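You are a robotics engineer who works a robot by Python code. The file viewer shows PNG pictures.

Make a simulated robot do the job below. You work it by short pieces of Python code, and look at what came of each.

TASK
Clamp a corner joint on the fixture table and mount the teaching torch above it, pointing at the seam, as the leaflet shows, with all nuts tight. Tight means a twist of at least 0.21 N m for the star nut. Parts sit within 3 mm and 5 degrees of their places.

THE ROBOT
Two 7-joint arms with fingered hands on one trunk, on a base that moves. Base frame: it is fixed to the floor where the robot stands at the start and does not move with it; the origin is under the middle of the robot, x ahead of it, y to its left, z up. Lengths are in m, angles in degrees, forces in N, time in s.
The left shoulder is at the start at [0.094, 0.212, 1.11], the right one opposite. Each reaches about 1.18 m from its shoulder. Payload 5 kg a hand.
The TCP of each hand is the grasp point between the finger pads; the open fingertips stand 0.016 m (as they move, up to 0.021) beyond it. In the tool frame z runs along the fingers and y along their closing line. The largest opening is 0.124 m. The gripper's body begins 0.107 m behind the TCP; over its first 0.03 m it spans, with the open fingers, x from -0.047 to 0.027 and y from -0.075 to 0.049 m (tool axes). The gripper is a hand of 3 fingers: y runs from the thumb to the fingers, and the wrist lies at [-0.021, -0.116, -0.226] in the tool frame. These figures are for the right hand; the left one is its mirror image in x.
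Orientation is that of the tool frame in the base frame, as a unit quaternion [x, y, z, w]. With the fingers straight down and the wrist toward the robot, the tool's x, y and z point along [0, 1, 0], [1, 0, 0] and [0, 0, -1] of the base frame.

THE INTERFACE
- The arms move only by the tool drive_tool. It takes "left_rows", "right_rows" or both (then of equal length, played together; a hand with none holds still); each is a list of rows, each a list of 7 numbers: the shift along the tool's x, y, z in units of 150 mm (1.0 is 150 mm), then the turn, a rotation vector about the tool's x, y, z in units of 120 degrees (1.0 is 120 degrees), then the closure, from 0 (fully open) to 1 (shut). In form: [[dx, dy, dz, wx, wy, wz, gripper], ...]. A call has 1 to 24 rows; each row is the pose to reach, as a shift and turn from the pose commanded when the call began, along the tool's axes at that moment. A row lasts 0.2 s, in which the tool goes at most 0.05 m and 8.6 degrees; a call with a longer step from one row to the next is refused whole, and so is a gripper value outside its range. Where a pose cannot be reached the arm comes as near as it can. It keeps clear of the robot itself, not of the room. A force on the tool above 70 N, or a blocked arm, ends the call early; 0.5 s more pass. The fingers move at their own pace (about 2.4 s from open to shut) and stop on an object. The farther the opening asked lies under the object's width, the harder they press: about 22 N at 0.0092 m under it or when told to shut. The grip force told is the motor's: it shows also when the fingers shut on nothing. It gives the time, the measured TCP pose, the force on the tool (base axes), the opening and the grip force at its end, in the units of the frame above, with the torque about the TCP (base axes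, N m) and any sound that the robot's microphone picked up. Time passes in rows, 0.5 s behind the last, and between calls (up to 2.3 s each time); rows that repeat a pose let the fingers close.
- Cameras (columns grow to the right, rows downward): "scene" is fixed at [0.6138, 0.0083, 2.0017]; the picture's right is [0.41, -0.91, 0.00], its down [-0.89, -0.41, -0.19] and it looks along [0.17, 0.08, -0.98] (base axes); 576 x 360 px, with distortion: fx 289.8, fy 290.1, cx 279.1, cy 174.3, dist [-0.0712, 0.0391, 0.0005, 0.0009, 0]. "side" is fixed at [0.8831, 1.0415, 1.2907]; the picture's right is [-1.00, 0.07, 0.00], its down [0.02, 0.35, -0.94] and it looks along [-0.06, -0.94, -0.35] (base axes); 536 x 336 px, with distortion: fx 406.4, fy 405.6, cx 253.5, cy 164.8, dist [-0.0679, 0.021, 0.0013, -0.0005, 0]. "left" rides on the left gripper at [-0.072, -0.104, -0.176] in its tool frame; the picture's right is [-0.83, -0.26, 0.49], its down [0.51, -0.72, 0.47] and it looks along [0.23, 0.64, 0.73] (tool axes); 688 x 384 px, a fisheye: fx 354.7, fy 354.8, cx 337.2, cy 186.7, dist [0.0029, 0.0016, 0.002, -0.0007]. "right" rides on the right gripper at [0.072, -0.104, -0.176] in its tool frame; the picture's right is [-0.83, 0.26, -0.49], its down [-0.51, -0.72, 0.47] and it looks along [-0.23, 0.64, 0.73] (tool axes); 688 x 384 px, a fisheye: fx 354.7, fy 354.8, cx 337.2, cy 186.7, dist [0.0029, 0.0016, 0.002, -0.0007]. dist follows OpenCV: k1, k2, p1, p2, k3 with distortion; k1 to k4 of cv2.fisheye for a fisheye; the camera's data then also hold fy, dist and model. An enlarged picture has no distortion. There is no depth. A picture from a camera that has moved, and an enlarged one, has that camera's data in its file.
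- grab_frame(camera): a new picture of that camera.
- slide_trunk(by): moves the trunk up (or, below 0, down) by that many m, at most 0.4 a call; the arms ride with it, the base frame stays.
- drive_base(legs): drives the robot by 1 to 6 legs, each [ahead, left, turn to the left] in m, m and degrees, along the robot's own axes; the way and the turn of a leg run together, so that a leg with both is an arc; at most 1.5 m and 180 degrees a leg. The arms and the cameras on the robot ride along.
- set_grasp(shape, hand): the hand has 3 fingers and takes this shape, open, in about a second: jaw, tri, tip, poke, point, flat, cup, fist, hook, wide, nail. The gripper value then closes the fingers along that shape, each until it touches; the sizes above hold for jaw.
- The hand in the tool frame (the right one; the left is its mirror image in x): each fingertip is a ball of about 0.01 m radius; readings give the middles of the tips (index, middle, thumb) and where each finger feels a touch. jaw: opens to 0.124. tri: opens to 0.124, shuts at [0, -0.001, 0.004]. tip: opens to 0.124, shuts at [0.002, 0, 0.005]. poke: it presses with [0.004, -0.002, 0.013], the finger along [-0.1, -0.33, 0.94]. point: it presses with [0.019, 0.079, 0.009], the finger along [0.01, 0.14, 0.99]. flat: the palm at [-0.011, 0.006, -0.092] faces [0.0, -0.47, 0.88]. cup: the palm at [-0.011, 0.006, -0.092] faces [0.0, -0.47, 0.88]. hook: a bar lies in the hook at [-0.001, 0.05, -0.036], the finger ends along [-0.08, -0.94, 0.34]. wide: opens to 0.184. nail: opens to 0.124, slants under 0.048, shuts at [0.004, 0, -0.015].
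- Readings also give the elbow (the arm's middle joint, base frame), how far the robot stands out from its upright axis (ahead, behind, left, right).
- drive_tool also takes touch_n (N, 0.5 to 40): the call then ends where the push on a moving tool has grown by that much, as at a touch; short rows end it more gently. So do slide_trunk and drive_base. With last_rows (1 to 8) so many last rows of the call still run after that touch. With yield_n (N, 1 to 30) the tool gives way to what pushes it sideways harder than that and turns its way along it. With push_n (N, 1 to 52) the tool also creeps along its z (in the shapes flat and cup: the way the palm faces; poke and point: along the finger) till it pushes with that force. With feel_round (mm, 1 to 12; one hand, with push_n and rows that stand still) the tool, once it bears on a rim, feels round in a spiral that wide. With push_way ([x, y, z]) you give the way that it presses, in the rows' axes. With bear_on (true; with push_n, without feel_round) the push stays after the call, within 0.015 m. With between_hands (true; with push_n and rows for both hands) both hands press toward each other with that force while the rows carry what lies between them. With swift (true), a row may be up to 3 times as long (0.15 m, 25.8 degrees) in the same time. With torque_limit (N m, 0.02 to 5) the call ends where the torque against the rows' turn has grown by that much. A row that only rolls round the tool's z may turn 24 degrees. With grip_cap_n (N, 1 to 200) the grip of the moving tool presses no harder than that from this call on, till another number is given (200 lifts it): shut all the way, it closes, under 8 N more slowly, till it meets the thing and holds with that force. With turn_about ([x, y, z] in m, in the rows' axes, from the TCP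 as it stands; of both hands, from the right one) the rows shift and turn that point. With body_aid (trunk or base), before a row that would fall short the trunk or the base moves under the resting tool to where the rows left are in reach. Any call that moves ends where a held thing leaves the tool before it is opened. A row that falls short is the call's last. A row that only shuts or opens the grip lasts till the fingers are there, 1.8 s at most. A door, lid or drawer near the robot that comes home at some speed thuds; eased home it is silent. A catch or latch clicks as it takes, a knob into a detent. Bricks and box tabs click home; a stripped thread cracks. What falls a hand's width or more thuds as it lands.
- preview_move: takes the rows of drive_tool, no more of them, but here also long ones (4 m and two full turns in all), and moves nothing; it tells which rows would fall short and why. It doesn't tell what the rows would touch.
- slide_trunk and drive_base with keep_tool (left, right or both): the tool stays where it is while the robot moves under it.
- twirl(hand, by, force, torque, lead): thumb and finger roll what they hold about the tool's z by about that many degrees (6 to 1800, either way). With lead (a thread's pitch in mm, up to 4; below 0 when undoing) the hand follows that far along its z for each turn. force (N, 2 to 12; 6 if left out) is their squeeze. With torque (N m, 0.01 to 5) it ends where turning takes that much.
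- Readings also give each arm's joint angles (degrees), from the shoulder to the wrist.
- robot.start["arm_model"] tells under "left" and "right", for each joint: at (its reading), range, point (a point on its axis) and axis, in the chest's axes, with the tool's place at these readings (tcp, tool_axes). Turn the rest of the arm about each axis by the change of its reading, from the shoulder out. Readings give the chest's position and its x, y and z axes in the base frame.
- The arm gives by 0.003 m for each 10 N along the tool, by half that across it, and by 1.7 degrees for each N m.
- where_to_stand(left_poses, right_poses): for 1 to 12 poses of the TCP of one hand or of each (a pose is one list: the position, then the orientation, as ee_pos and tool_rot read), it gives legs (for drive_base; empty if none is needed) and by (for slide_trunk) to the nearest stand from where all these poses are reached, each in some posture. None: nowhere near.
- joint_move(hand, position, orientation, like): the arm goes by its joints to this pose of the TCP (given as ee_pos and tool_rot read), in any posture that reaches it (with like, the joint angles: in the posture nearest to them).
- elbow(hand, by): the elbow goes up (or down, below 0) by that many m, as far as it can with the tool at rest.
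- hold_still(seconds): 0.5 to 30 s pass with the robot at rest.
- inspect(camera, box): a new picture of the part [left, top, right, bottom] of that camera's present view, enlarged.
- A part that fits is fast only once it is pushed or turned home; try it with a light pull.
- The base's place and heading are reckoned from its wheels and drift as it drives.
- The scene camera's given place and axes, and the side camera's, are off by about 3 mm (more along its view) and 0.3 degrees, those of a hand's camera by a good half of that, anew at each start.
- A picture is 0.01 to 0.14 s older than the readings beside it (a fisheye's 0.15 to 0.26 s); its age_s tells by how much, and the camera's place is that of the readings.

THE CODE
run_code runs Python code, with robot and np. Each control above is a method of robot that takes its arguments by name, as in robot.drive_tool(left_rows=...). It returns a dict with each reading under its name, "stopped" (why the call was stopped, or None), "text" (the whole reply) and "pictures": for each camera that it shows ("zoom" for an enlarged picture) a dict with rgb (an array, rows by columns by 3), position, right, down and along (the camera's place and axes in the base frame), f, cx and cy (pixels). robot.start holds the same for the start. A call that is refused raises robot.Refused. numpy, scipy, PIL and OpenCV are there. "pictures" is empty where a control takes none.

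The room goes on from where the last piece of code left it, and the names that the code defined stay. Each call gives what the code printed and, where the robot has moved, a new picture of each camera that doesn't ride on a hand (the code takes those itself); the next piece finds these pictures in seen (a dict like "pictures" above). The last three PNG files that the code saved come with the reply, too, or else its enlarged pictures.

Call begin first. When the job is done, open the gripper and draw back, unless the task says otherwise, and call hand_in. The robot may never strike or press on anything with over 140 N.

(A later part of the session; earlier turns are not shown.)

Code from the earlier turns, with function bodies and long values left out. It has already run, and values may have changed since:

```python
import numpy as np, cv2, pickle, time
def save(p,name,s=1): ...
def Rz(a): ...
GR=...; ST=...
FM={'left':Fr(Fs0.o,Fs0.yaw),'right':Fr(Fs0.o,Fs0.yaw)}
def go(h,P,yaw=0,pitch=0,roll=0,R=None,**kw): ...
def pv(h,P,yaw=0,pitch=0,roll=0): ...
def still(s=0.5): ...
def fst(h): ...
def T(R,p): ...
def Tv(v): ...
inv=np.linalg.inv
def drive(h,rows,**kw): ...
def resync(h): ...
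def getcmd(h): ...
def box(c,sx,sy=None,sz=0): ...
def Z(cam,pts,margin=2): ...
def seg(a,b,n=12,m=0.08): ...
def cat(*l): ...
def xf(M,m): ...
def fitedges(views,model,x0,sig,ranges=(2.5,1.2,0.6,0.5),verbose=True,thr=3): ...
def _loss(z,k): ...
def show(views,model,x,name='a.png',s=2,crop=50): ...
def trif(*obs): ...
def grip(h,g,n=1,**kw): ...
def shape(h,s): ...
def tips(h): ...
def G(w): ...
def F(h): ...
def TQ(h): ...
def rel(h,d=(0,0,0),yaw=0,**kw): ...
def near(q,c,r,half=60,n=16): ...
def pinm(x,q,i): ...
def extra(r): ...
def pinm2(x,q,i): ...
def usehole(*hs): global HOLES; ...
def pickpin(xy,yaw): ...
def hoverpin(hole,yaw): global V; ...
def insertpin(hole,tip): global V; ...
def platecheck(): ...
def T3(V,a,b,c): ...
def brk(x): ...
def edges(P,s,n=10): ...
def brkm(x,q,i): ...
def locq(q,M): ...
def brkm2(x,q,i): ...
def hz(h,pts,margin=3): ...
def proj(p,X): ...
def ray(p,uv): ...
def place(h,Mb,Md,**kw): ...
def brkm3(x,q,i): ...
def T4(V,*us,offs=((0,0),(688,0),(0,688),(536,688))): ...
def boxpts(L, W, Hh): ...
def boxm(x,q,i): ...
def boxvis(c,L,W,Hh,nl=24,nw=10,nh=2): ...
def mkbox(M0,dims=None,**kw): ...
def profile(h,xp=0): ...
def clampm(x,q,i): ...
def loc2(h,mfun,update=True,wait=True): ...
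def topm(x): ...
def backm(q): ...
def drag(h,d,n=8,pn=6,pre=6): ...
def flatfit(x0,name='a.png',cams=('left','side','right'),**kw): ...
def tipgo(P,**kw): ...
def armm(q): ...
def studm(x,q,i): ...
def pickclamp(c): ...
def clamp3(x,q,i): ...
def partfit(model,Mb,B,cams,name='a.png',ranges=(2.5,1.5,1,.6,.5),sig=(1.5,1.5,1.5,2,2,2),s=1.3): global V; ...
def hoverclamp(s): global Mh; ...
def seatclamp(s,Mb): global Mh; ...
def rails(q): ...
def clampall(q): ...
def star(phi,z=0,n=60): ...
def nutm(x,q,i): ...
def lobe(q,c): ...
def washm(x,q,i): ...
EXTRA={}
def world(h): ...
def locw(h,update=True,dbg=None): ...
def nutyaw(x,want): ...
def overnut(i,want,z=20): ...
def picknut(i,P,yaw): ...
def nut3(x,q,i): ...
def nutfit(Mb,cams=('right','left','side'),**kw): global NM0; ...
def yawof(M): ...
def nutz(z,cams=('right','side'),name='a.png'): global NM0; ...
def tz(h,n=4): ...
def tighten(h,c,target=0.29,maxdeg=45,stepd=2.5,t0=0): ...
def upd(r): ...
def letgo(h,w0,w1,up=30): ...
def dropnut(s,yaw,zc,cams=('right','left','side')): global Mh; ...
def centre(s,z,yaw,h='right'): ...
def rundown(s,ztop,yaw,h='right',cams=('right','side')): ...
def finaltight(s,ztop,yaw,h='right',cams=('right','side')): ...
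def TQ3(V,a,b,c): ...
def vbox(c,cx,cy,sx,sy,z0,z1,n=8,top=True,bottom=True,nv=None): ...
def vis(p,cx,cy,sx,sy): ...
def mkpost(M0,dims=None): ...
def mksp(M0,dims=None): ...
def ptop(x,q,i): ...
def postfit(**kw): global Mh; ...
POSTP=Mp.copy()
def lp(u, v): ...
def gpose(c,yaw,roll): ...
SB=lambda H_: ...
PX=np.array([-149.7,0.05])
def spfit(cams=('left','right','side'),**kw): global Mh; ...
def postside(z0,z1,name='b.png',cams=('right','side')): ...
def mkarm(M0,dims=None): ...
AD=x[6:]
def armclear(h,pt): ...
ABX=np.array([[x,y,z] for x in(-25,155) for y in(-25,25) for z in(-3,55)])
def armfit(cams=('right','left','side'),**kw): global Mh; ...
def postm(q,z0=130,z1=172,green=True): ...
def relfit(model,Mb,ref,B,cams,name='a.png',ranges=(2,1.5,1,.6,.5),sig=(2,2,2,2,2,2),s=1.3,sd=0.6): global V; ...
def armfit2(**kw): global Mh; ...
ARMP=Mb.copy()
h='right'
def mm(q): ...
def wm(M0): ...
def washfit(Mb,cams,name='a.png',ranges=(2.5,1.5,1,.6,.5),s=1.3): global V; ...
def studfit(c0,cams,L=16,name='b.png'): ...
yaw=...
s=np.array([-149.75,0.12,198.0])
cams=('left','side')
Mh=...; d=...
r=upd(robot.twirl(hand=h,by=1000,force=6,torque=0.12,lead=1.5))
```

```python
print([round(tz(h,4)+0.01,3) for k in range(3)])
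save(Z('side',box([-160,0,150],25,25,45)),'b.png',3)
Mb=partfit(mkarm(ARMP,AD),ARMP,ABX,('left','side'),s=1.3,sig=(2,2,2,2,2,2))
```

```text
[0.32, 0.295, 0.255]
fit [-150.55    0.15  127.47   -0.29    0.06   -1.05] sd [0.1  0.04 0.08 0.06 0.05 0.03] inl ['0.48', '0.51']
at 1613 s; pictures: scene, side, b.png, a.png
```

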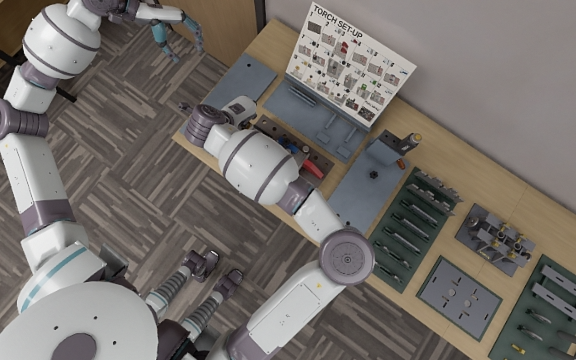

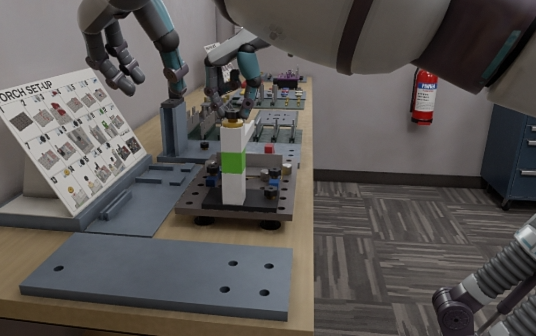

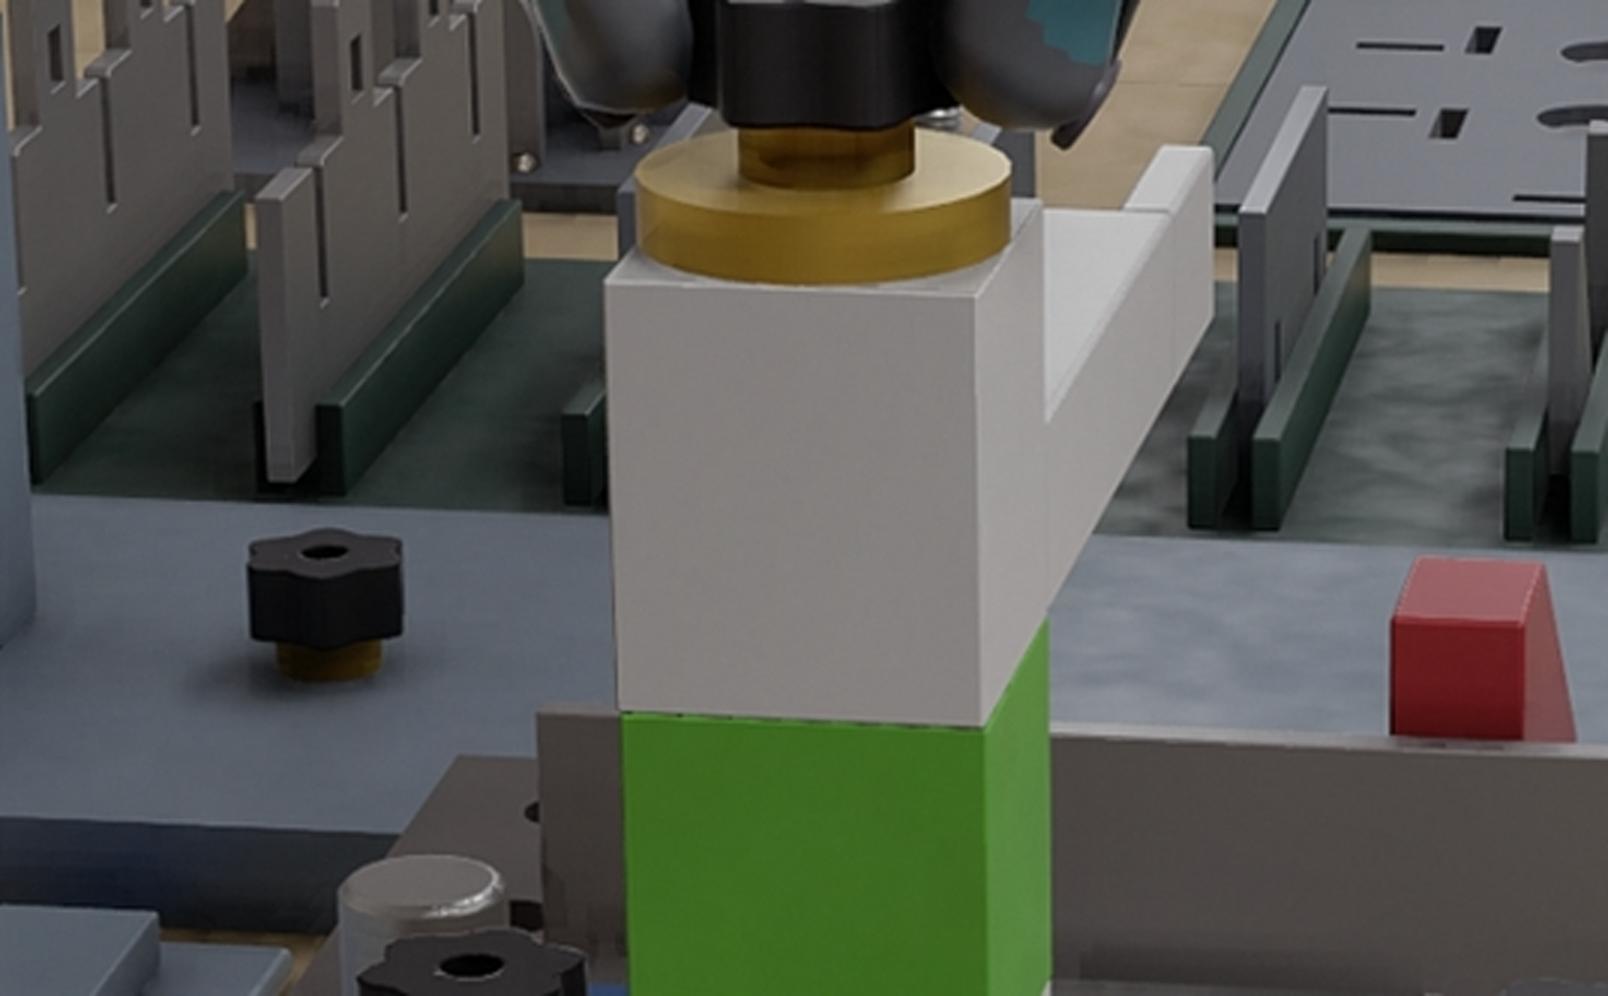

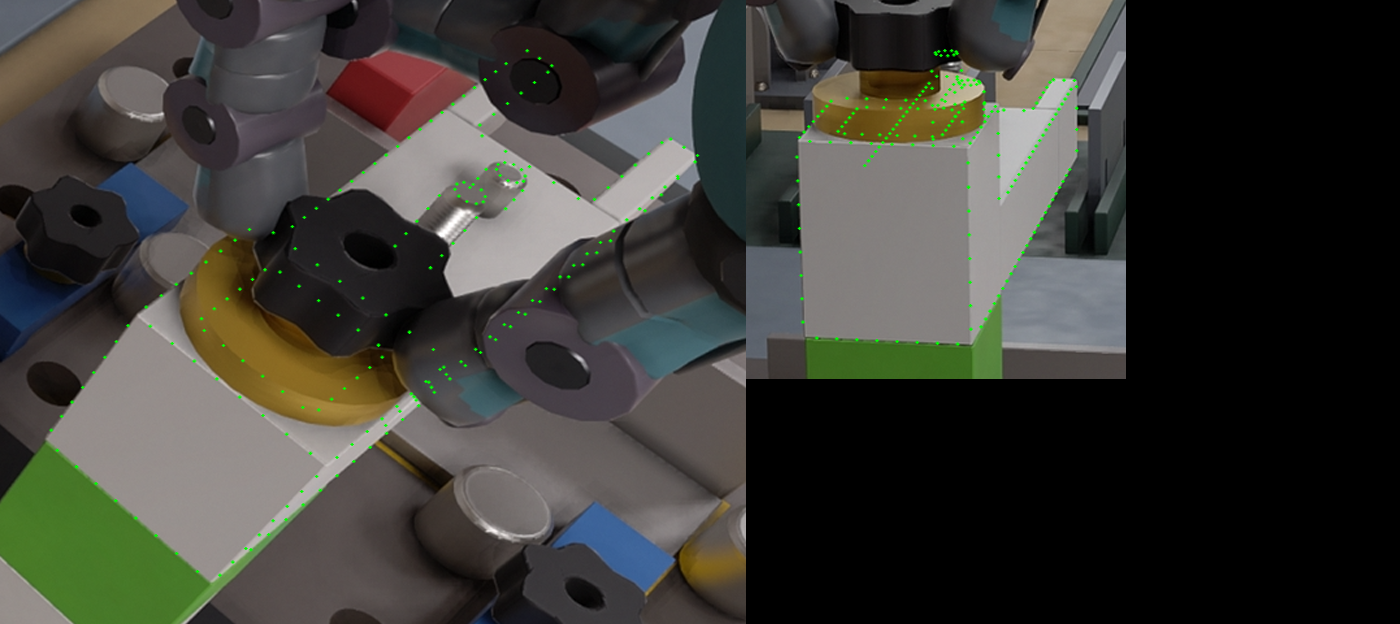

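```python
print([round(tz(h,4)+0.01,3) for k in range(2)])
letgo('right',25,42); rel(h,[30,0,40],step=0.012); go(h,[100,-20,290],12,step=0.025); EXTRA.pop('arm'); locw(h,dbg='b.png'); locw('left')
def basem(M0):
    def m(x,q,i):
        c=locq(q,M0)['position']; return xf(Tv(x[:6]),vbox(vis(c,20,-13,90,158),20,-13.2,89.7,157.7,0,11.8,14,nv=2))
    return m
def stackm(M0,Hh):
    def m(x,q,i):
        c=locq(q,M0)['position']; return xf(Tv(x[:6]),vbox(vis(c,0,0,42,42),0,0,41.75,41.75,0,Hh,10,top=False))
    return m
def stackcheck(cams=('right','left','side')):
    Mp=partfit(basem(POSTP),POSTP,box([20,-13,6],50,85,10),cams,name='c.png',sig=(1,1,.3,.1,.1,1))
    for z,Hh in((12,69.8),(82,44.8)):
        M0=T(np.eye(3),[PX[0],PX[1],z]); partfit(stackm(M0,Hh),M0,SB(Hh),cams,name='c.png',sig=(1,1,.5,.2,.2,1.5))
    return partfit(mkarm(ARMP,AD),ARMP,ABX,cams,s=1.3,sig=(2,2,2,2,2,2))
ARMP=Mb.copy(); ARMP=stackcheck()
```

```text
[0.237, 0.225]
loc2 right TCP [100.11 -19.79 290.85] ypr [11.79  0.29  0.13] true-cmd [0.11 0.21 0.85]
loc2 left TCP [-401.55   58.94  301.61] ypr [-19.65   0.21 -30.09] true-cmd [-0.15 -0.44 -0.07]
fit [-149.47    0.47   -0.2    -0.02    0.02    0.05] sd [0.06 0.03 0.05 0.05 0.07 0.04] inl ['0.63', '0.36', '0.87']
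fit [-149.17    0.35   12.02    0.04    0.37   -1.17] sd [0.05 0.04 0.06 0.05 0.11 0.06] inl ['0.78', '0.48', '0.92']
fit [-149.6    -0.08   81.65   -0.1     0.1    -1.  ] sd [0.06 0.03 0.07 0.07 0.18 0.05] inl ['0.12', '0.88', '0.96']
fit [-148.7     0.04  127.2    -0.55   -0.52   -0.99] sd [0.06 0.04 0.04 0.05 0.04 0.02] inl ['0.49', '0.52', '0.33']
at 1627 s; pictures: scene, side, b.png, c.png, a.png
```

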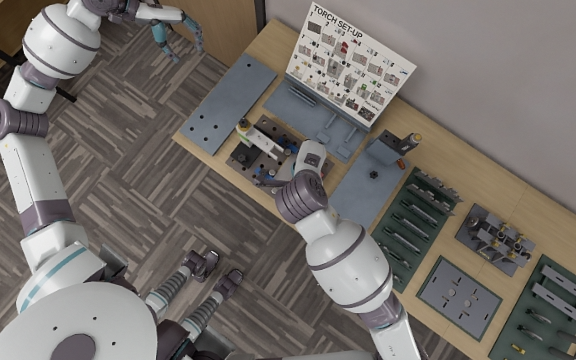

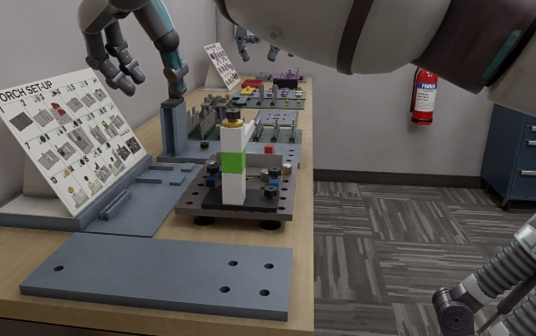

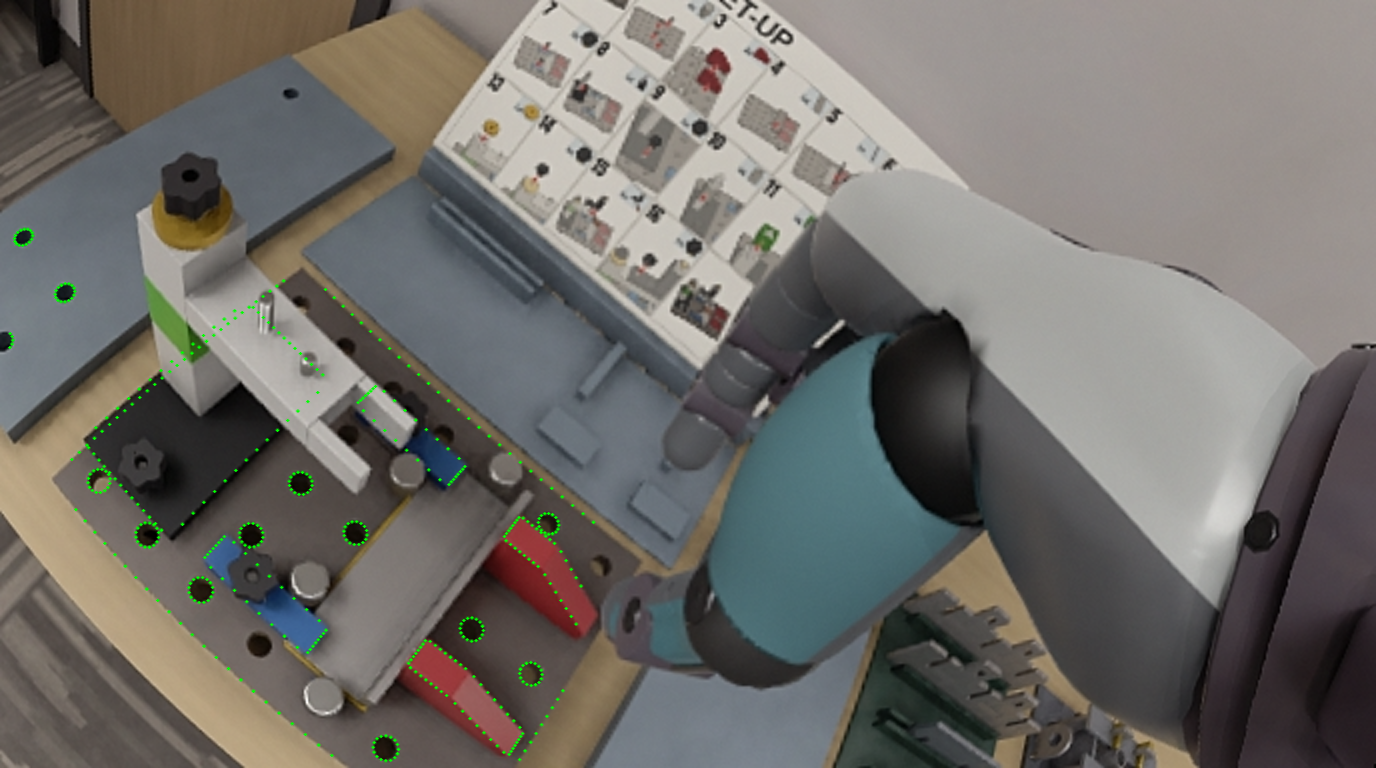

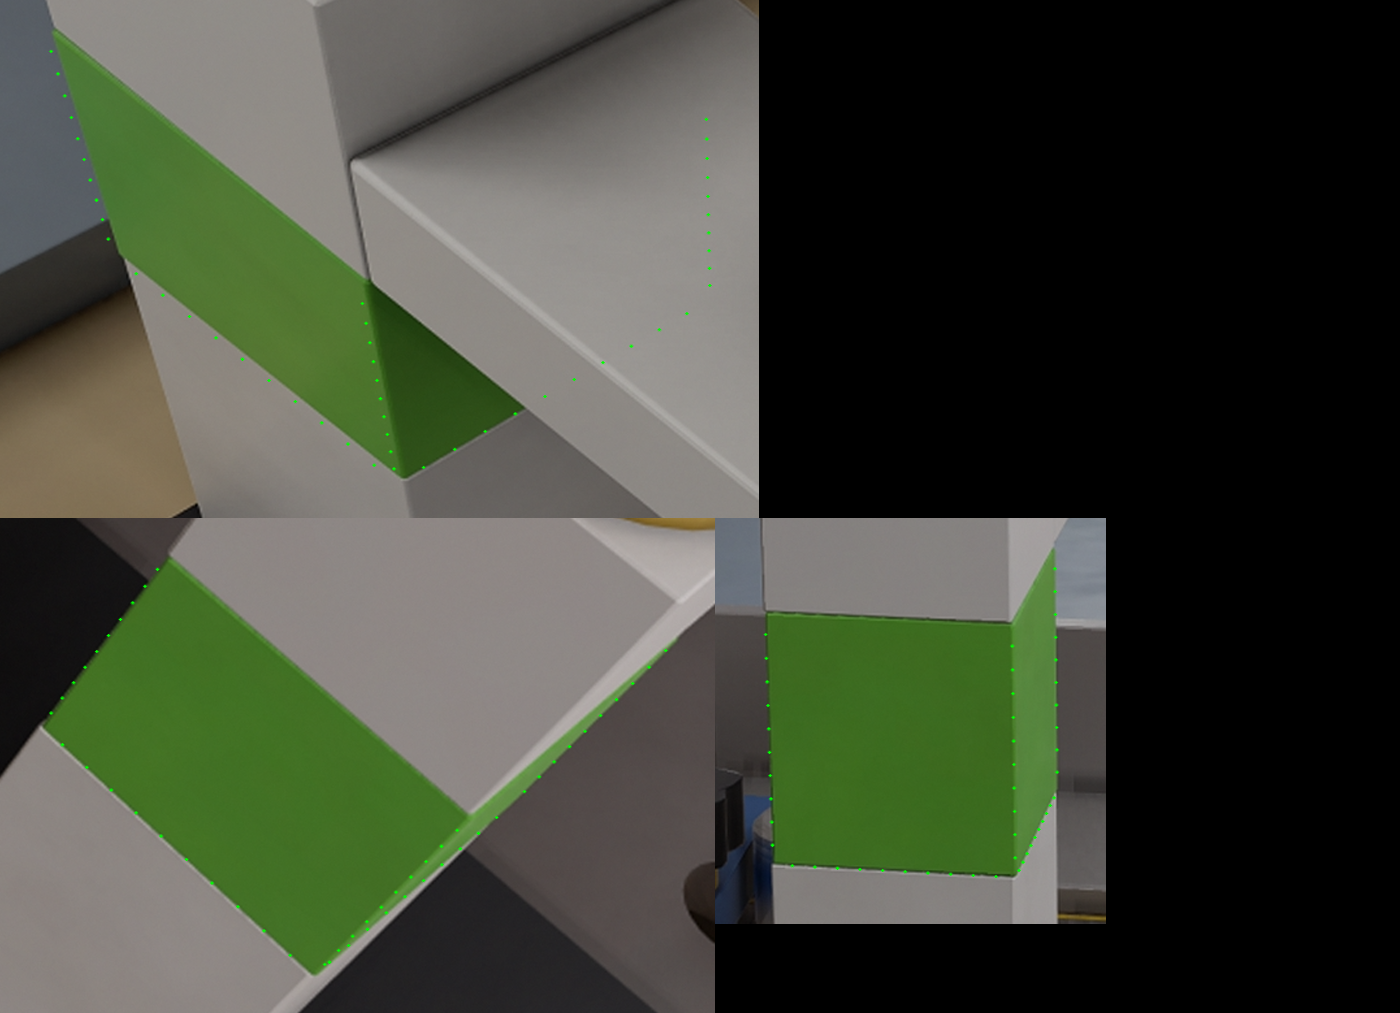

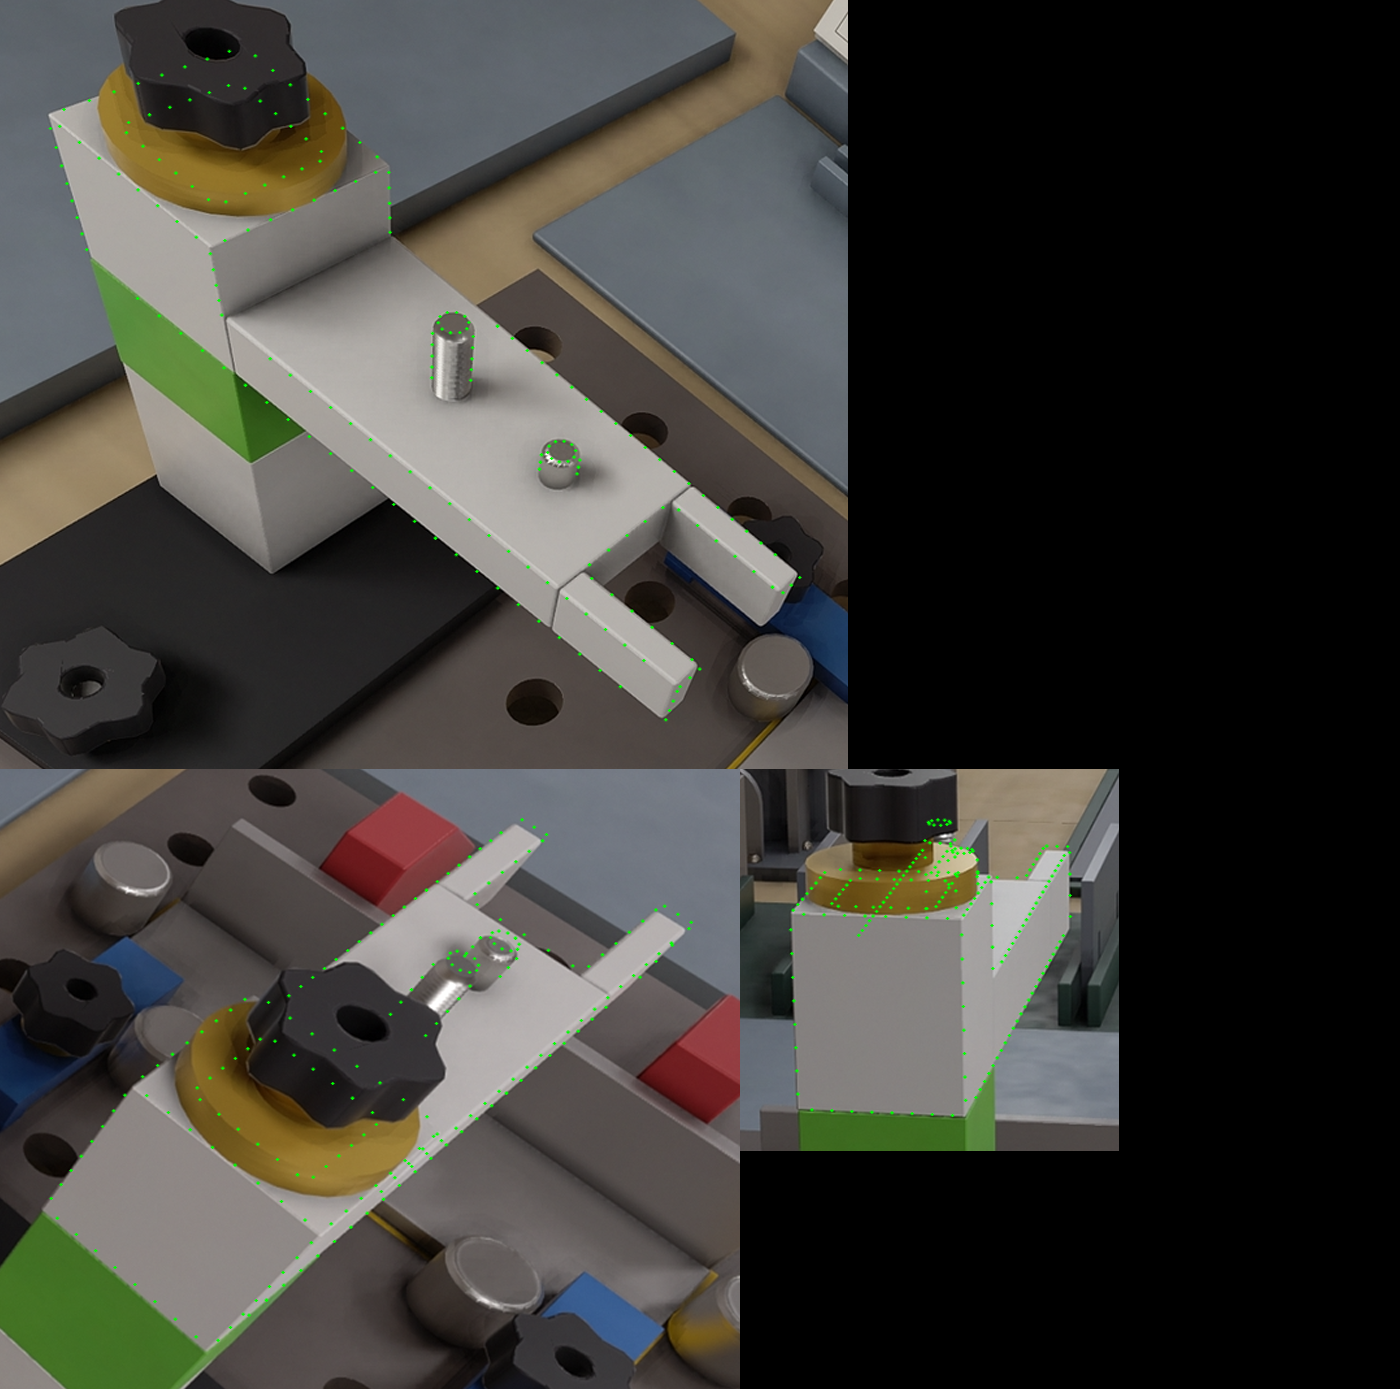

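```python
def armyaw(cams=('side',),show_=True):
    """yaw of the arm about the post, from the side view"""
    Vs=[Z(c,box([-70,0,145],90,28,25)) for c in cams]
    def m(x,q,i):
        M=T(Rz(x[0]),[PX[0],x[1],127.2+x[2]]); a=20.88
        return xf(M,cat(seg([25,-a,22.8],[150,-a,22.8],24),seg([25,-a,0],[150,-a,0],24),seg([152,-a,1],[152,-a,22],8),seg([-a,-a,2],[-a,-a,48],14),seg([-a,a,2],[-a,a,48],14),seg([-a,-a,49.6],[-a,a,49.6],8),seg([-a,-a,0],[-a,a,0],8)))
    x=fitedges(Vs,m,[AY,0.05,0],[1.5,.5,.5],ranges=(3,2,1.2,.8,.5)); 
    if show_: show(Vs,m,x,'c.png',s=2.5)
    return x[0]
AY=-1.0; AY=armyaw()
h='right'; grip(h,G(58),2)
Pg,Rg=gpose([-22,-2.3,139],-1,30); print(pv(h,Pg,-1,0,30))
go(h,Pg+[25,0,70],R=Rg,step=0.02); locw(h); r=go(h,Pg,R=Rg,step=0.004,touch_n=2.5); fst(h)
if not r['stopped']:
    drive(h,[[0,0,0,0,0,0,G(w)] for w in (52,48,45,43,41,39)],grip_cap_n=200); grip(h,1,3,grip_cap_n=200); still(); fst(h); print(tips(h),ST.get('right_touch'))
    AY=armyaw()
```

```text
fit [-1.04  0.45  0.03] sd [0.03 0.05 0.07] inl ['0.89']
every row is in reach
right fingertips at the last pose, as now bent (base frame): [[0.882, 0.127, 1.044], [0.831, 0.096, 1.092], [0.805, 0.143, 1.045]]
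loc2 right TCP [  4.77  -2.45 212.2 ] ypr [-0.91 -0.17 30.02] true-cmd [-0.5  -0.91 -0.7 ]
r t 1635.1 P [-19.1  -0.5 142.3] ypr [-0.78 -0.13 30.07] F [-0.4 -1.2 -0.6] T [0.02 0.01 0.  ] w 0.0558 gf 0.1
r t 1638.8 P [-18.9  -0.3 142.1] ypr [-0.92 -0.23 29.83] F [0.  0.5 0.7] T [ 0.01  0.01 -0.01] w 0.0367 gf 22.3
[[0.7, 26.9, 5.2], [-12.7, -3.2, -71.0], [0.2, -28.7, 3.2]] [[0.0002, 0.0212, 0.0045], None, [-0.0008, -0.0207, 0.0035]]
fit [-0.86  0.24 -0.08] sd [0.04 0.05 0.06] inl ['0.76']
at 1639 s; pictures: scene, side, c.png
```

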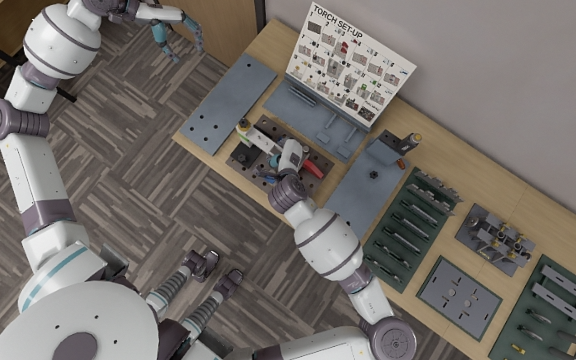

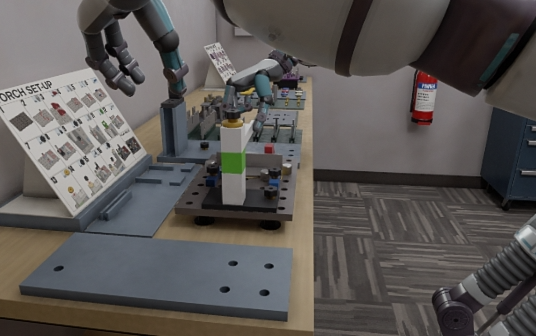

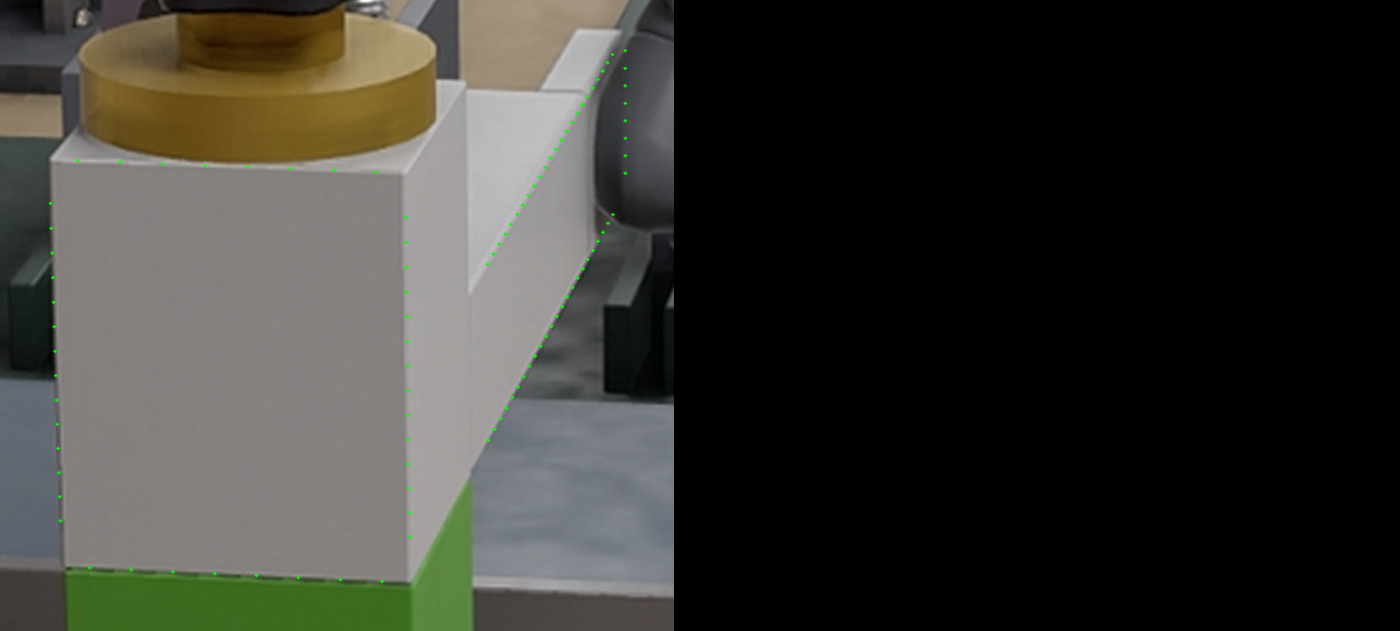

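```python
def armyaw2(cams=('side','left')):
    Vs=[Z(c,box([-80,0,145],90,28,25)) for c in cams]
    def m(x,q,i):
        M=T(Rz(x[0]),[PX[0],x[1+i],127.2+x[3+i]]); a=20.88
        L=[seg([25,-a,22.8],[105,-a,22.8],24),seg([25,-a,0],[105,-a,0],24),seg([-a,-a,2],[-a,-a,48],14),seg([-a,a,2],[-a,a,48],14),seg([-a,-a,0],[-a,a,0],8)]
        if cams[i]=='left': L=L[:1]+L[2:]+[seg([60,a,22.8],[105,a,22.8],16),seg([-a,-a,49.6],[15,-a,49.6],8)]
        return xf(M,cat(*L))
    x=fitedges(Vs,m,[AY,0.1,0.1,0,0],[1.5,.3,.3,.3,.3],ranges=(2,1.2,.8,.5)); show(Vs,m,x,'c.png',s=1.5); return x[0]
AY=armyaw2()
for k in range(4):
    r=rel(h,[0,0.7,0],step=0.001); still(1.5); Fm=np.array(ST[h+'_mean force'])@FM[h].R; print(k,np.round(Fm,1)); AY=armyaw2()
    if abs(Fm[1])>9 or AY>-0.05: break
```

```text
fit [-1.12  0.42 -0.25  0.03 -0.53] sd [0.04 0.04 0.04 0.07 0.08] inl ['0.83', '0.35']
0 [-0.1  0.3  0. ]
fit [-1.15  0.42 -0.26  0.05 -0.47] sd [0.04 0.04 0.04 0.07 0.08] inl ['0.83', '0.33']
1 [-0.2 -2.2 -0.1]
fit [-0.75  0.48 -0.47  0.07 -0.45] sd [0.03 0.04 0.05 0.05 0.09] inl ['0.89', '0.45']
2 [ 0.1 -1.9 -0. ]
fit [-0.77  0.48 -0.51  0.05 -0.59] sd [0.03 0.03 0.04 0.05 0.09] inl ['0.92', '0.45']
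3 [ 1.5 -3.5  0. ]
fit [-0.49  0.47 -0.33  0.03 -0.87] sd [0.03 0.04 0.04 0.06 0.09] inl ['0.93', '0.48']
at 1646 s; pictures: scene, side, c.png
```

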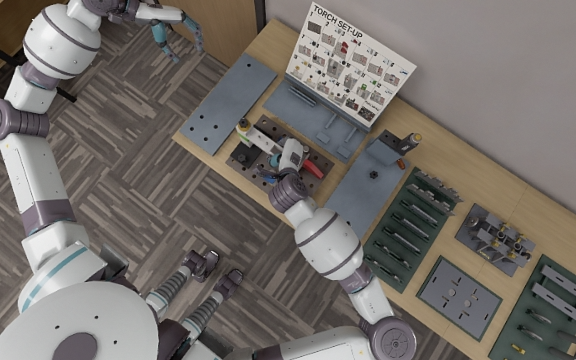

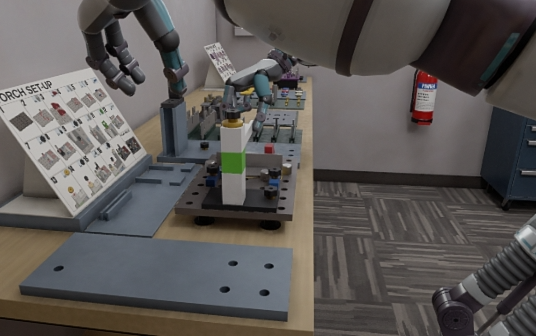

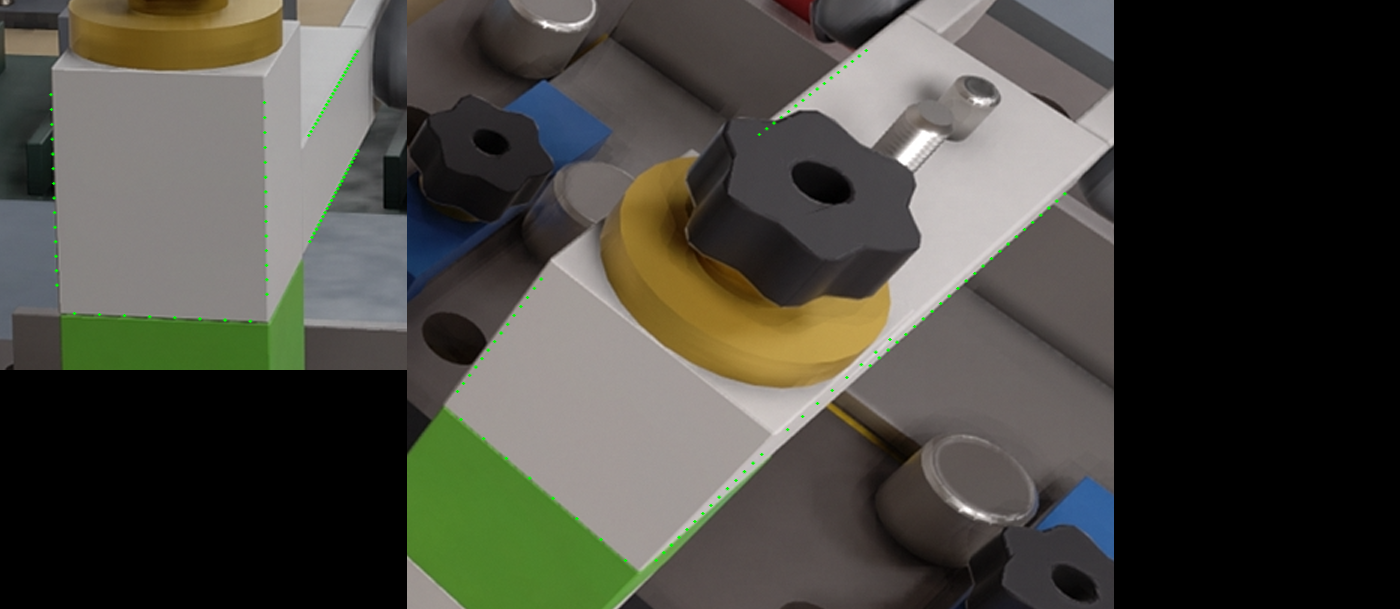

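```python
for k in range(4):
    r=rel(h,[0,0.6,0],step=0.001); still(2); Fm=np.array(ST[h+'_mean force'])@FM[h].R; print(k,np.round(Fm,1)); AY=armyaw2()
    if abs(Fm[1])>9 or AY>-0.08: break
still(6); print(np.round(np.array(ST[h+'_mean force'])@FM[h].R,1)); AY=armyaw2(); fst(h)
x=nutz(206.9,('left','side'))
```

```text
0 [ 1.6 -3.8  0. ]
fit [-0.49  0.48 -0.32  0.02 -0.83] sd [0.03 0.04 0.04 0.06 0.09] inl ['0.90', '0.45']
1 [ 1.6 -5.  -0.1]
fit [-0.2   0.43 -0.04  0.03 -1.02] sd [0.04 0.05 0.05 0.06 0.1 ] inl ['0.93', '0.48']
2 [ 1.7 -5.  -0.1]
fit [-0.25  0.45 -0.05  0.03 -1.08] sd [0.04 0.05 0.04 0.05 0.12] inl ['0.92', '0.49']
3 [ 1.7 -5.6 -0.2]
fit [-0.15  0.48 -0.04  0.03 -1.02] sd [0.04 0.05 0.05 0.06 0.1 ] inl ['0.93', '0.48']
[ 1.9 -5.4  0. ]
fit [-0.15  0.49 -0.03  0.01 -1.02] sd [0.04 0.05 0.04 0.06 0.1 ] inl ['0.93', '0.48']
r t 1661.7 P [-19.2   1.8 141.2] ypr [-0.55 -0.05 29.9 ] F [ 2.3 -5.6  0.5] T [-0.04  0.    0.11] w 0.0354 gf 22.2
fit [-150.23    0.1   206.97   32.96] sd [0.06 0.04 0.03 0.29] inl ['0.60', '0.86']
at 1662 s; pictures: scene, side, c.png, a.png
```

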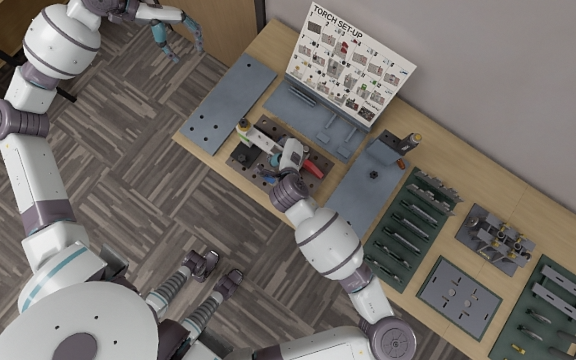

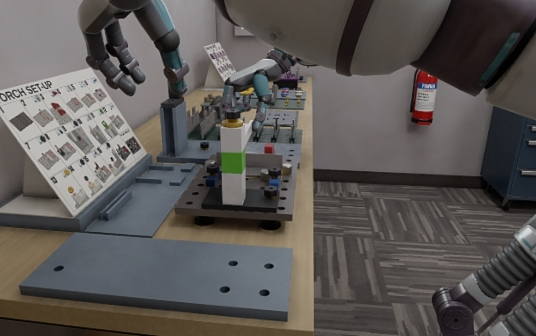

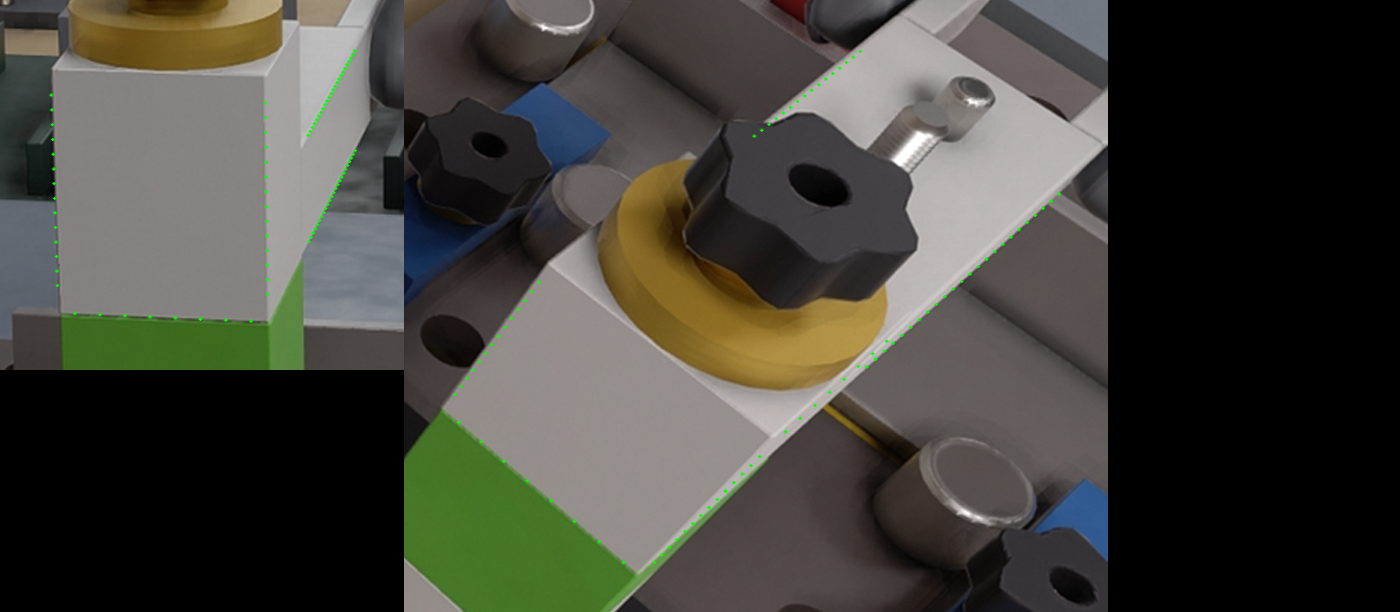

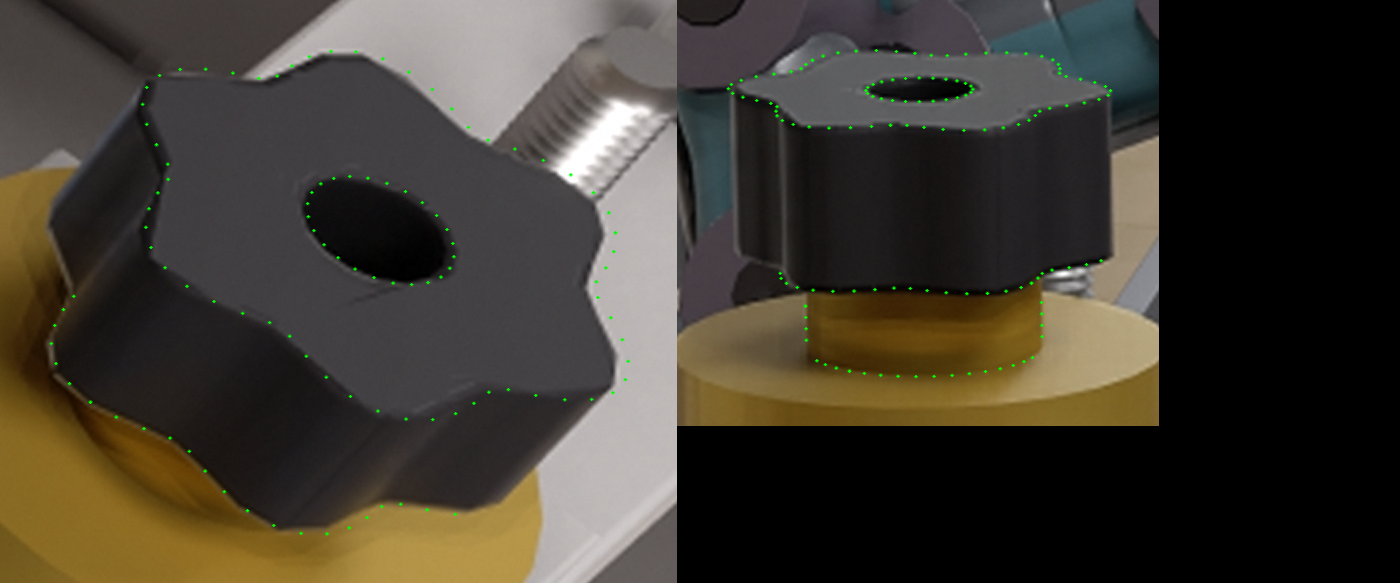

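```python
for k in range(6):
    r=rel(h,[0.15,-0.7,0],step=0.001); still(2); Fm=np.array(ST[h+'_mean force'])@FM[h].R; print(k,np.round(Fm,1)); AY=armyaw2()
    if Fm[1]>-0.8: break
```

```text
0 [ 2.3 -4.5  0.1]
fit [-0.19  0.45 -0.24  0.02 -1.03] sd [0.04 0.07 0.05 0.06 0.1 ] inl ['0.92', '0.46']
1 [ 2.5 -4.2  0.2]
fit [-0.28  0.49 -0.23  0.01 -0.96] sd [0.03 0.05 0.04 0.06 0.1 ] inl ['0.90', '0.48']
2 [ 0.9 -2.8  0.1]
fit [-0.45  0.52 -0.35  0.03 -0.73] sd [0.03 0.04 0.04 0.06 0.1 ] inl ['0.92', '0.46']
3 [ 0.8 -2.  -0.1]
fit [-0.54  0.53 -0.45  0.04 -0.64] sd [0.03 0.03 0.04 0.05 0.09] inl ['0.90', '0.48']
4 [ 0.8 -1.2 -2. ]
fit [-0.72  0.54 -0.41  0.13 -0.47] sd [0.04 0.04 0.05 0.08 0.09] inl ['0.83', '0.46']
5 [-0.3 -0.3 -2.4]
fit [-0.77  0.52 -0.71  0.11 -0.22] sd [0.04 0.03 0.06 0.06 0.09] inl ['0.87', '0.37']
at 1677 s; pictures: scene, side, c.png
```

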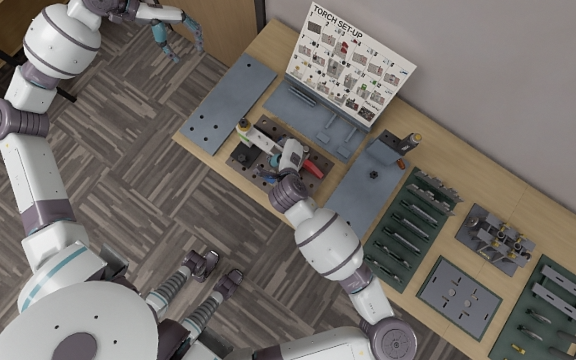

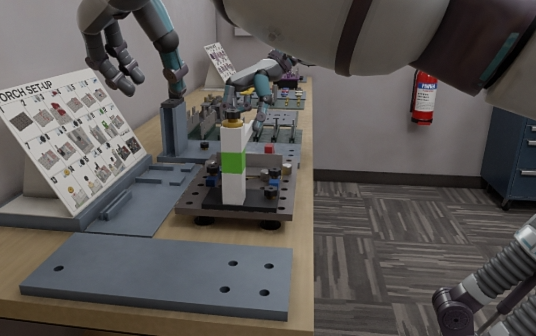

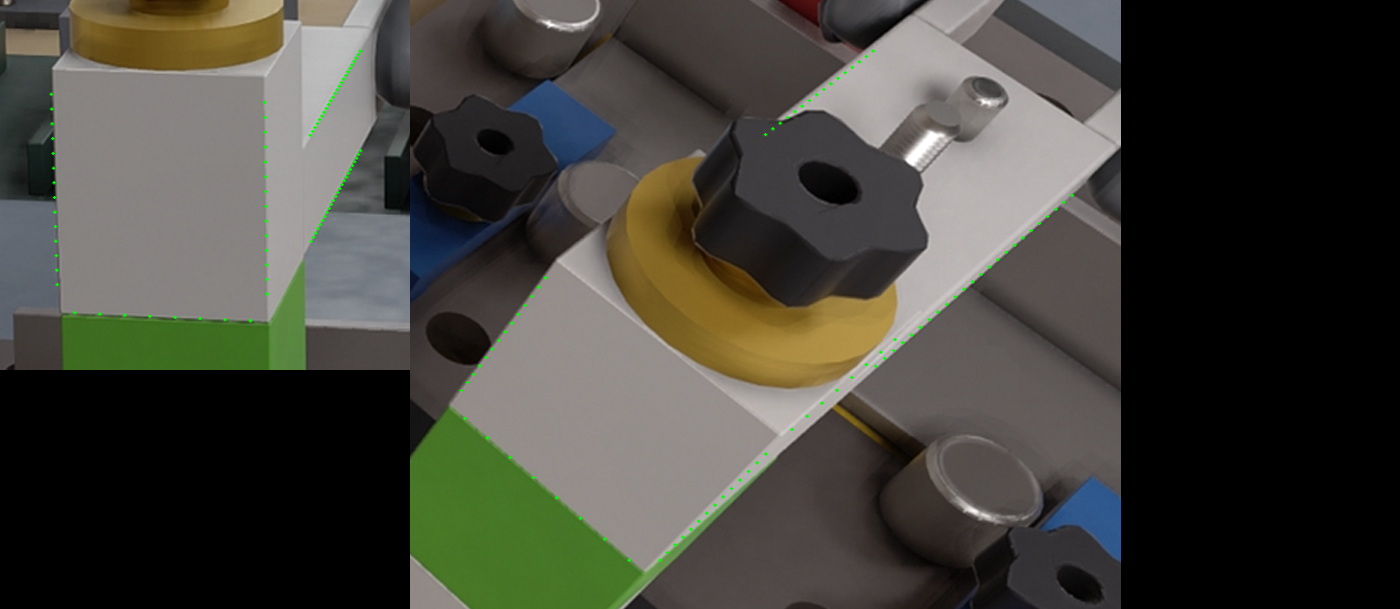

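```python
rel('right',[0,0,-0.4],step=0.001)
shape('left','tip'); grip('left',G(44),2)
yl=-45
print(pv('left',[-150,0,205],yl), pv('left',[-150,0,205],-5))
go('left',[-230,0,300],yl,step=0.02); locw('left')
go('left',[-150,0,250],yl,step=0.012); fst('left'); locw('left',dbg='b.png'); print(tips('left'))
NP=np.array([-149.8,0.1,206.95]); s=NP.copy()
x=nutz(206.95,('left','side'))
```

```text
every row is in reach
left fingertips at the last pose, as now bent (base frame): [[0.887, 0.234, 1.107], [0.88, 0.271, 1.169], [0.853, 0.288, 1.108]] every row is in reach
left fingertips at the last pose, as now bent (base frame): [[0.9, 0.25, 1.107], [0.871, 0.274, 1.169], [0.839, 0.269, 1.108]]
loc2 left TCP [-229.29    0.55  299.97] ypr [-45.07  -0.26   0.12] true-cmd [ 0.71  0.55 -0.03]
l t 1685.4 P [-150.    -0.9  249.3] ypr [-45.34   0.08  -0.14] F [-0.3  0.5  0. ] T [-0.02 -0.   -0.03] w 0.0438 gf 0.0
loc2 left TCP [-150.56    0.19  250.45] ypr [-45.11   0.05  -0.05] true-cmd [-0.56  0.19  0.45]
[[-0.9, 31.2, 6.0], [12.9, -3.3, -57.6], [0.3, -33.1, 3.0]]
fit [-149.51    1.13  206.82   33.38] sd [0.04 0.04 0.03 0.29] inl ['0.69', '0.65']
at 1686 s; pictures: scene, side, b.png, a.png
```

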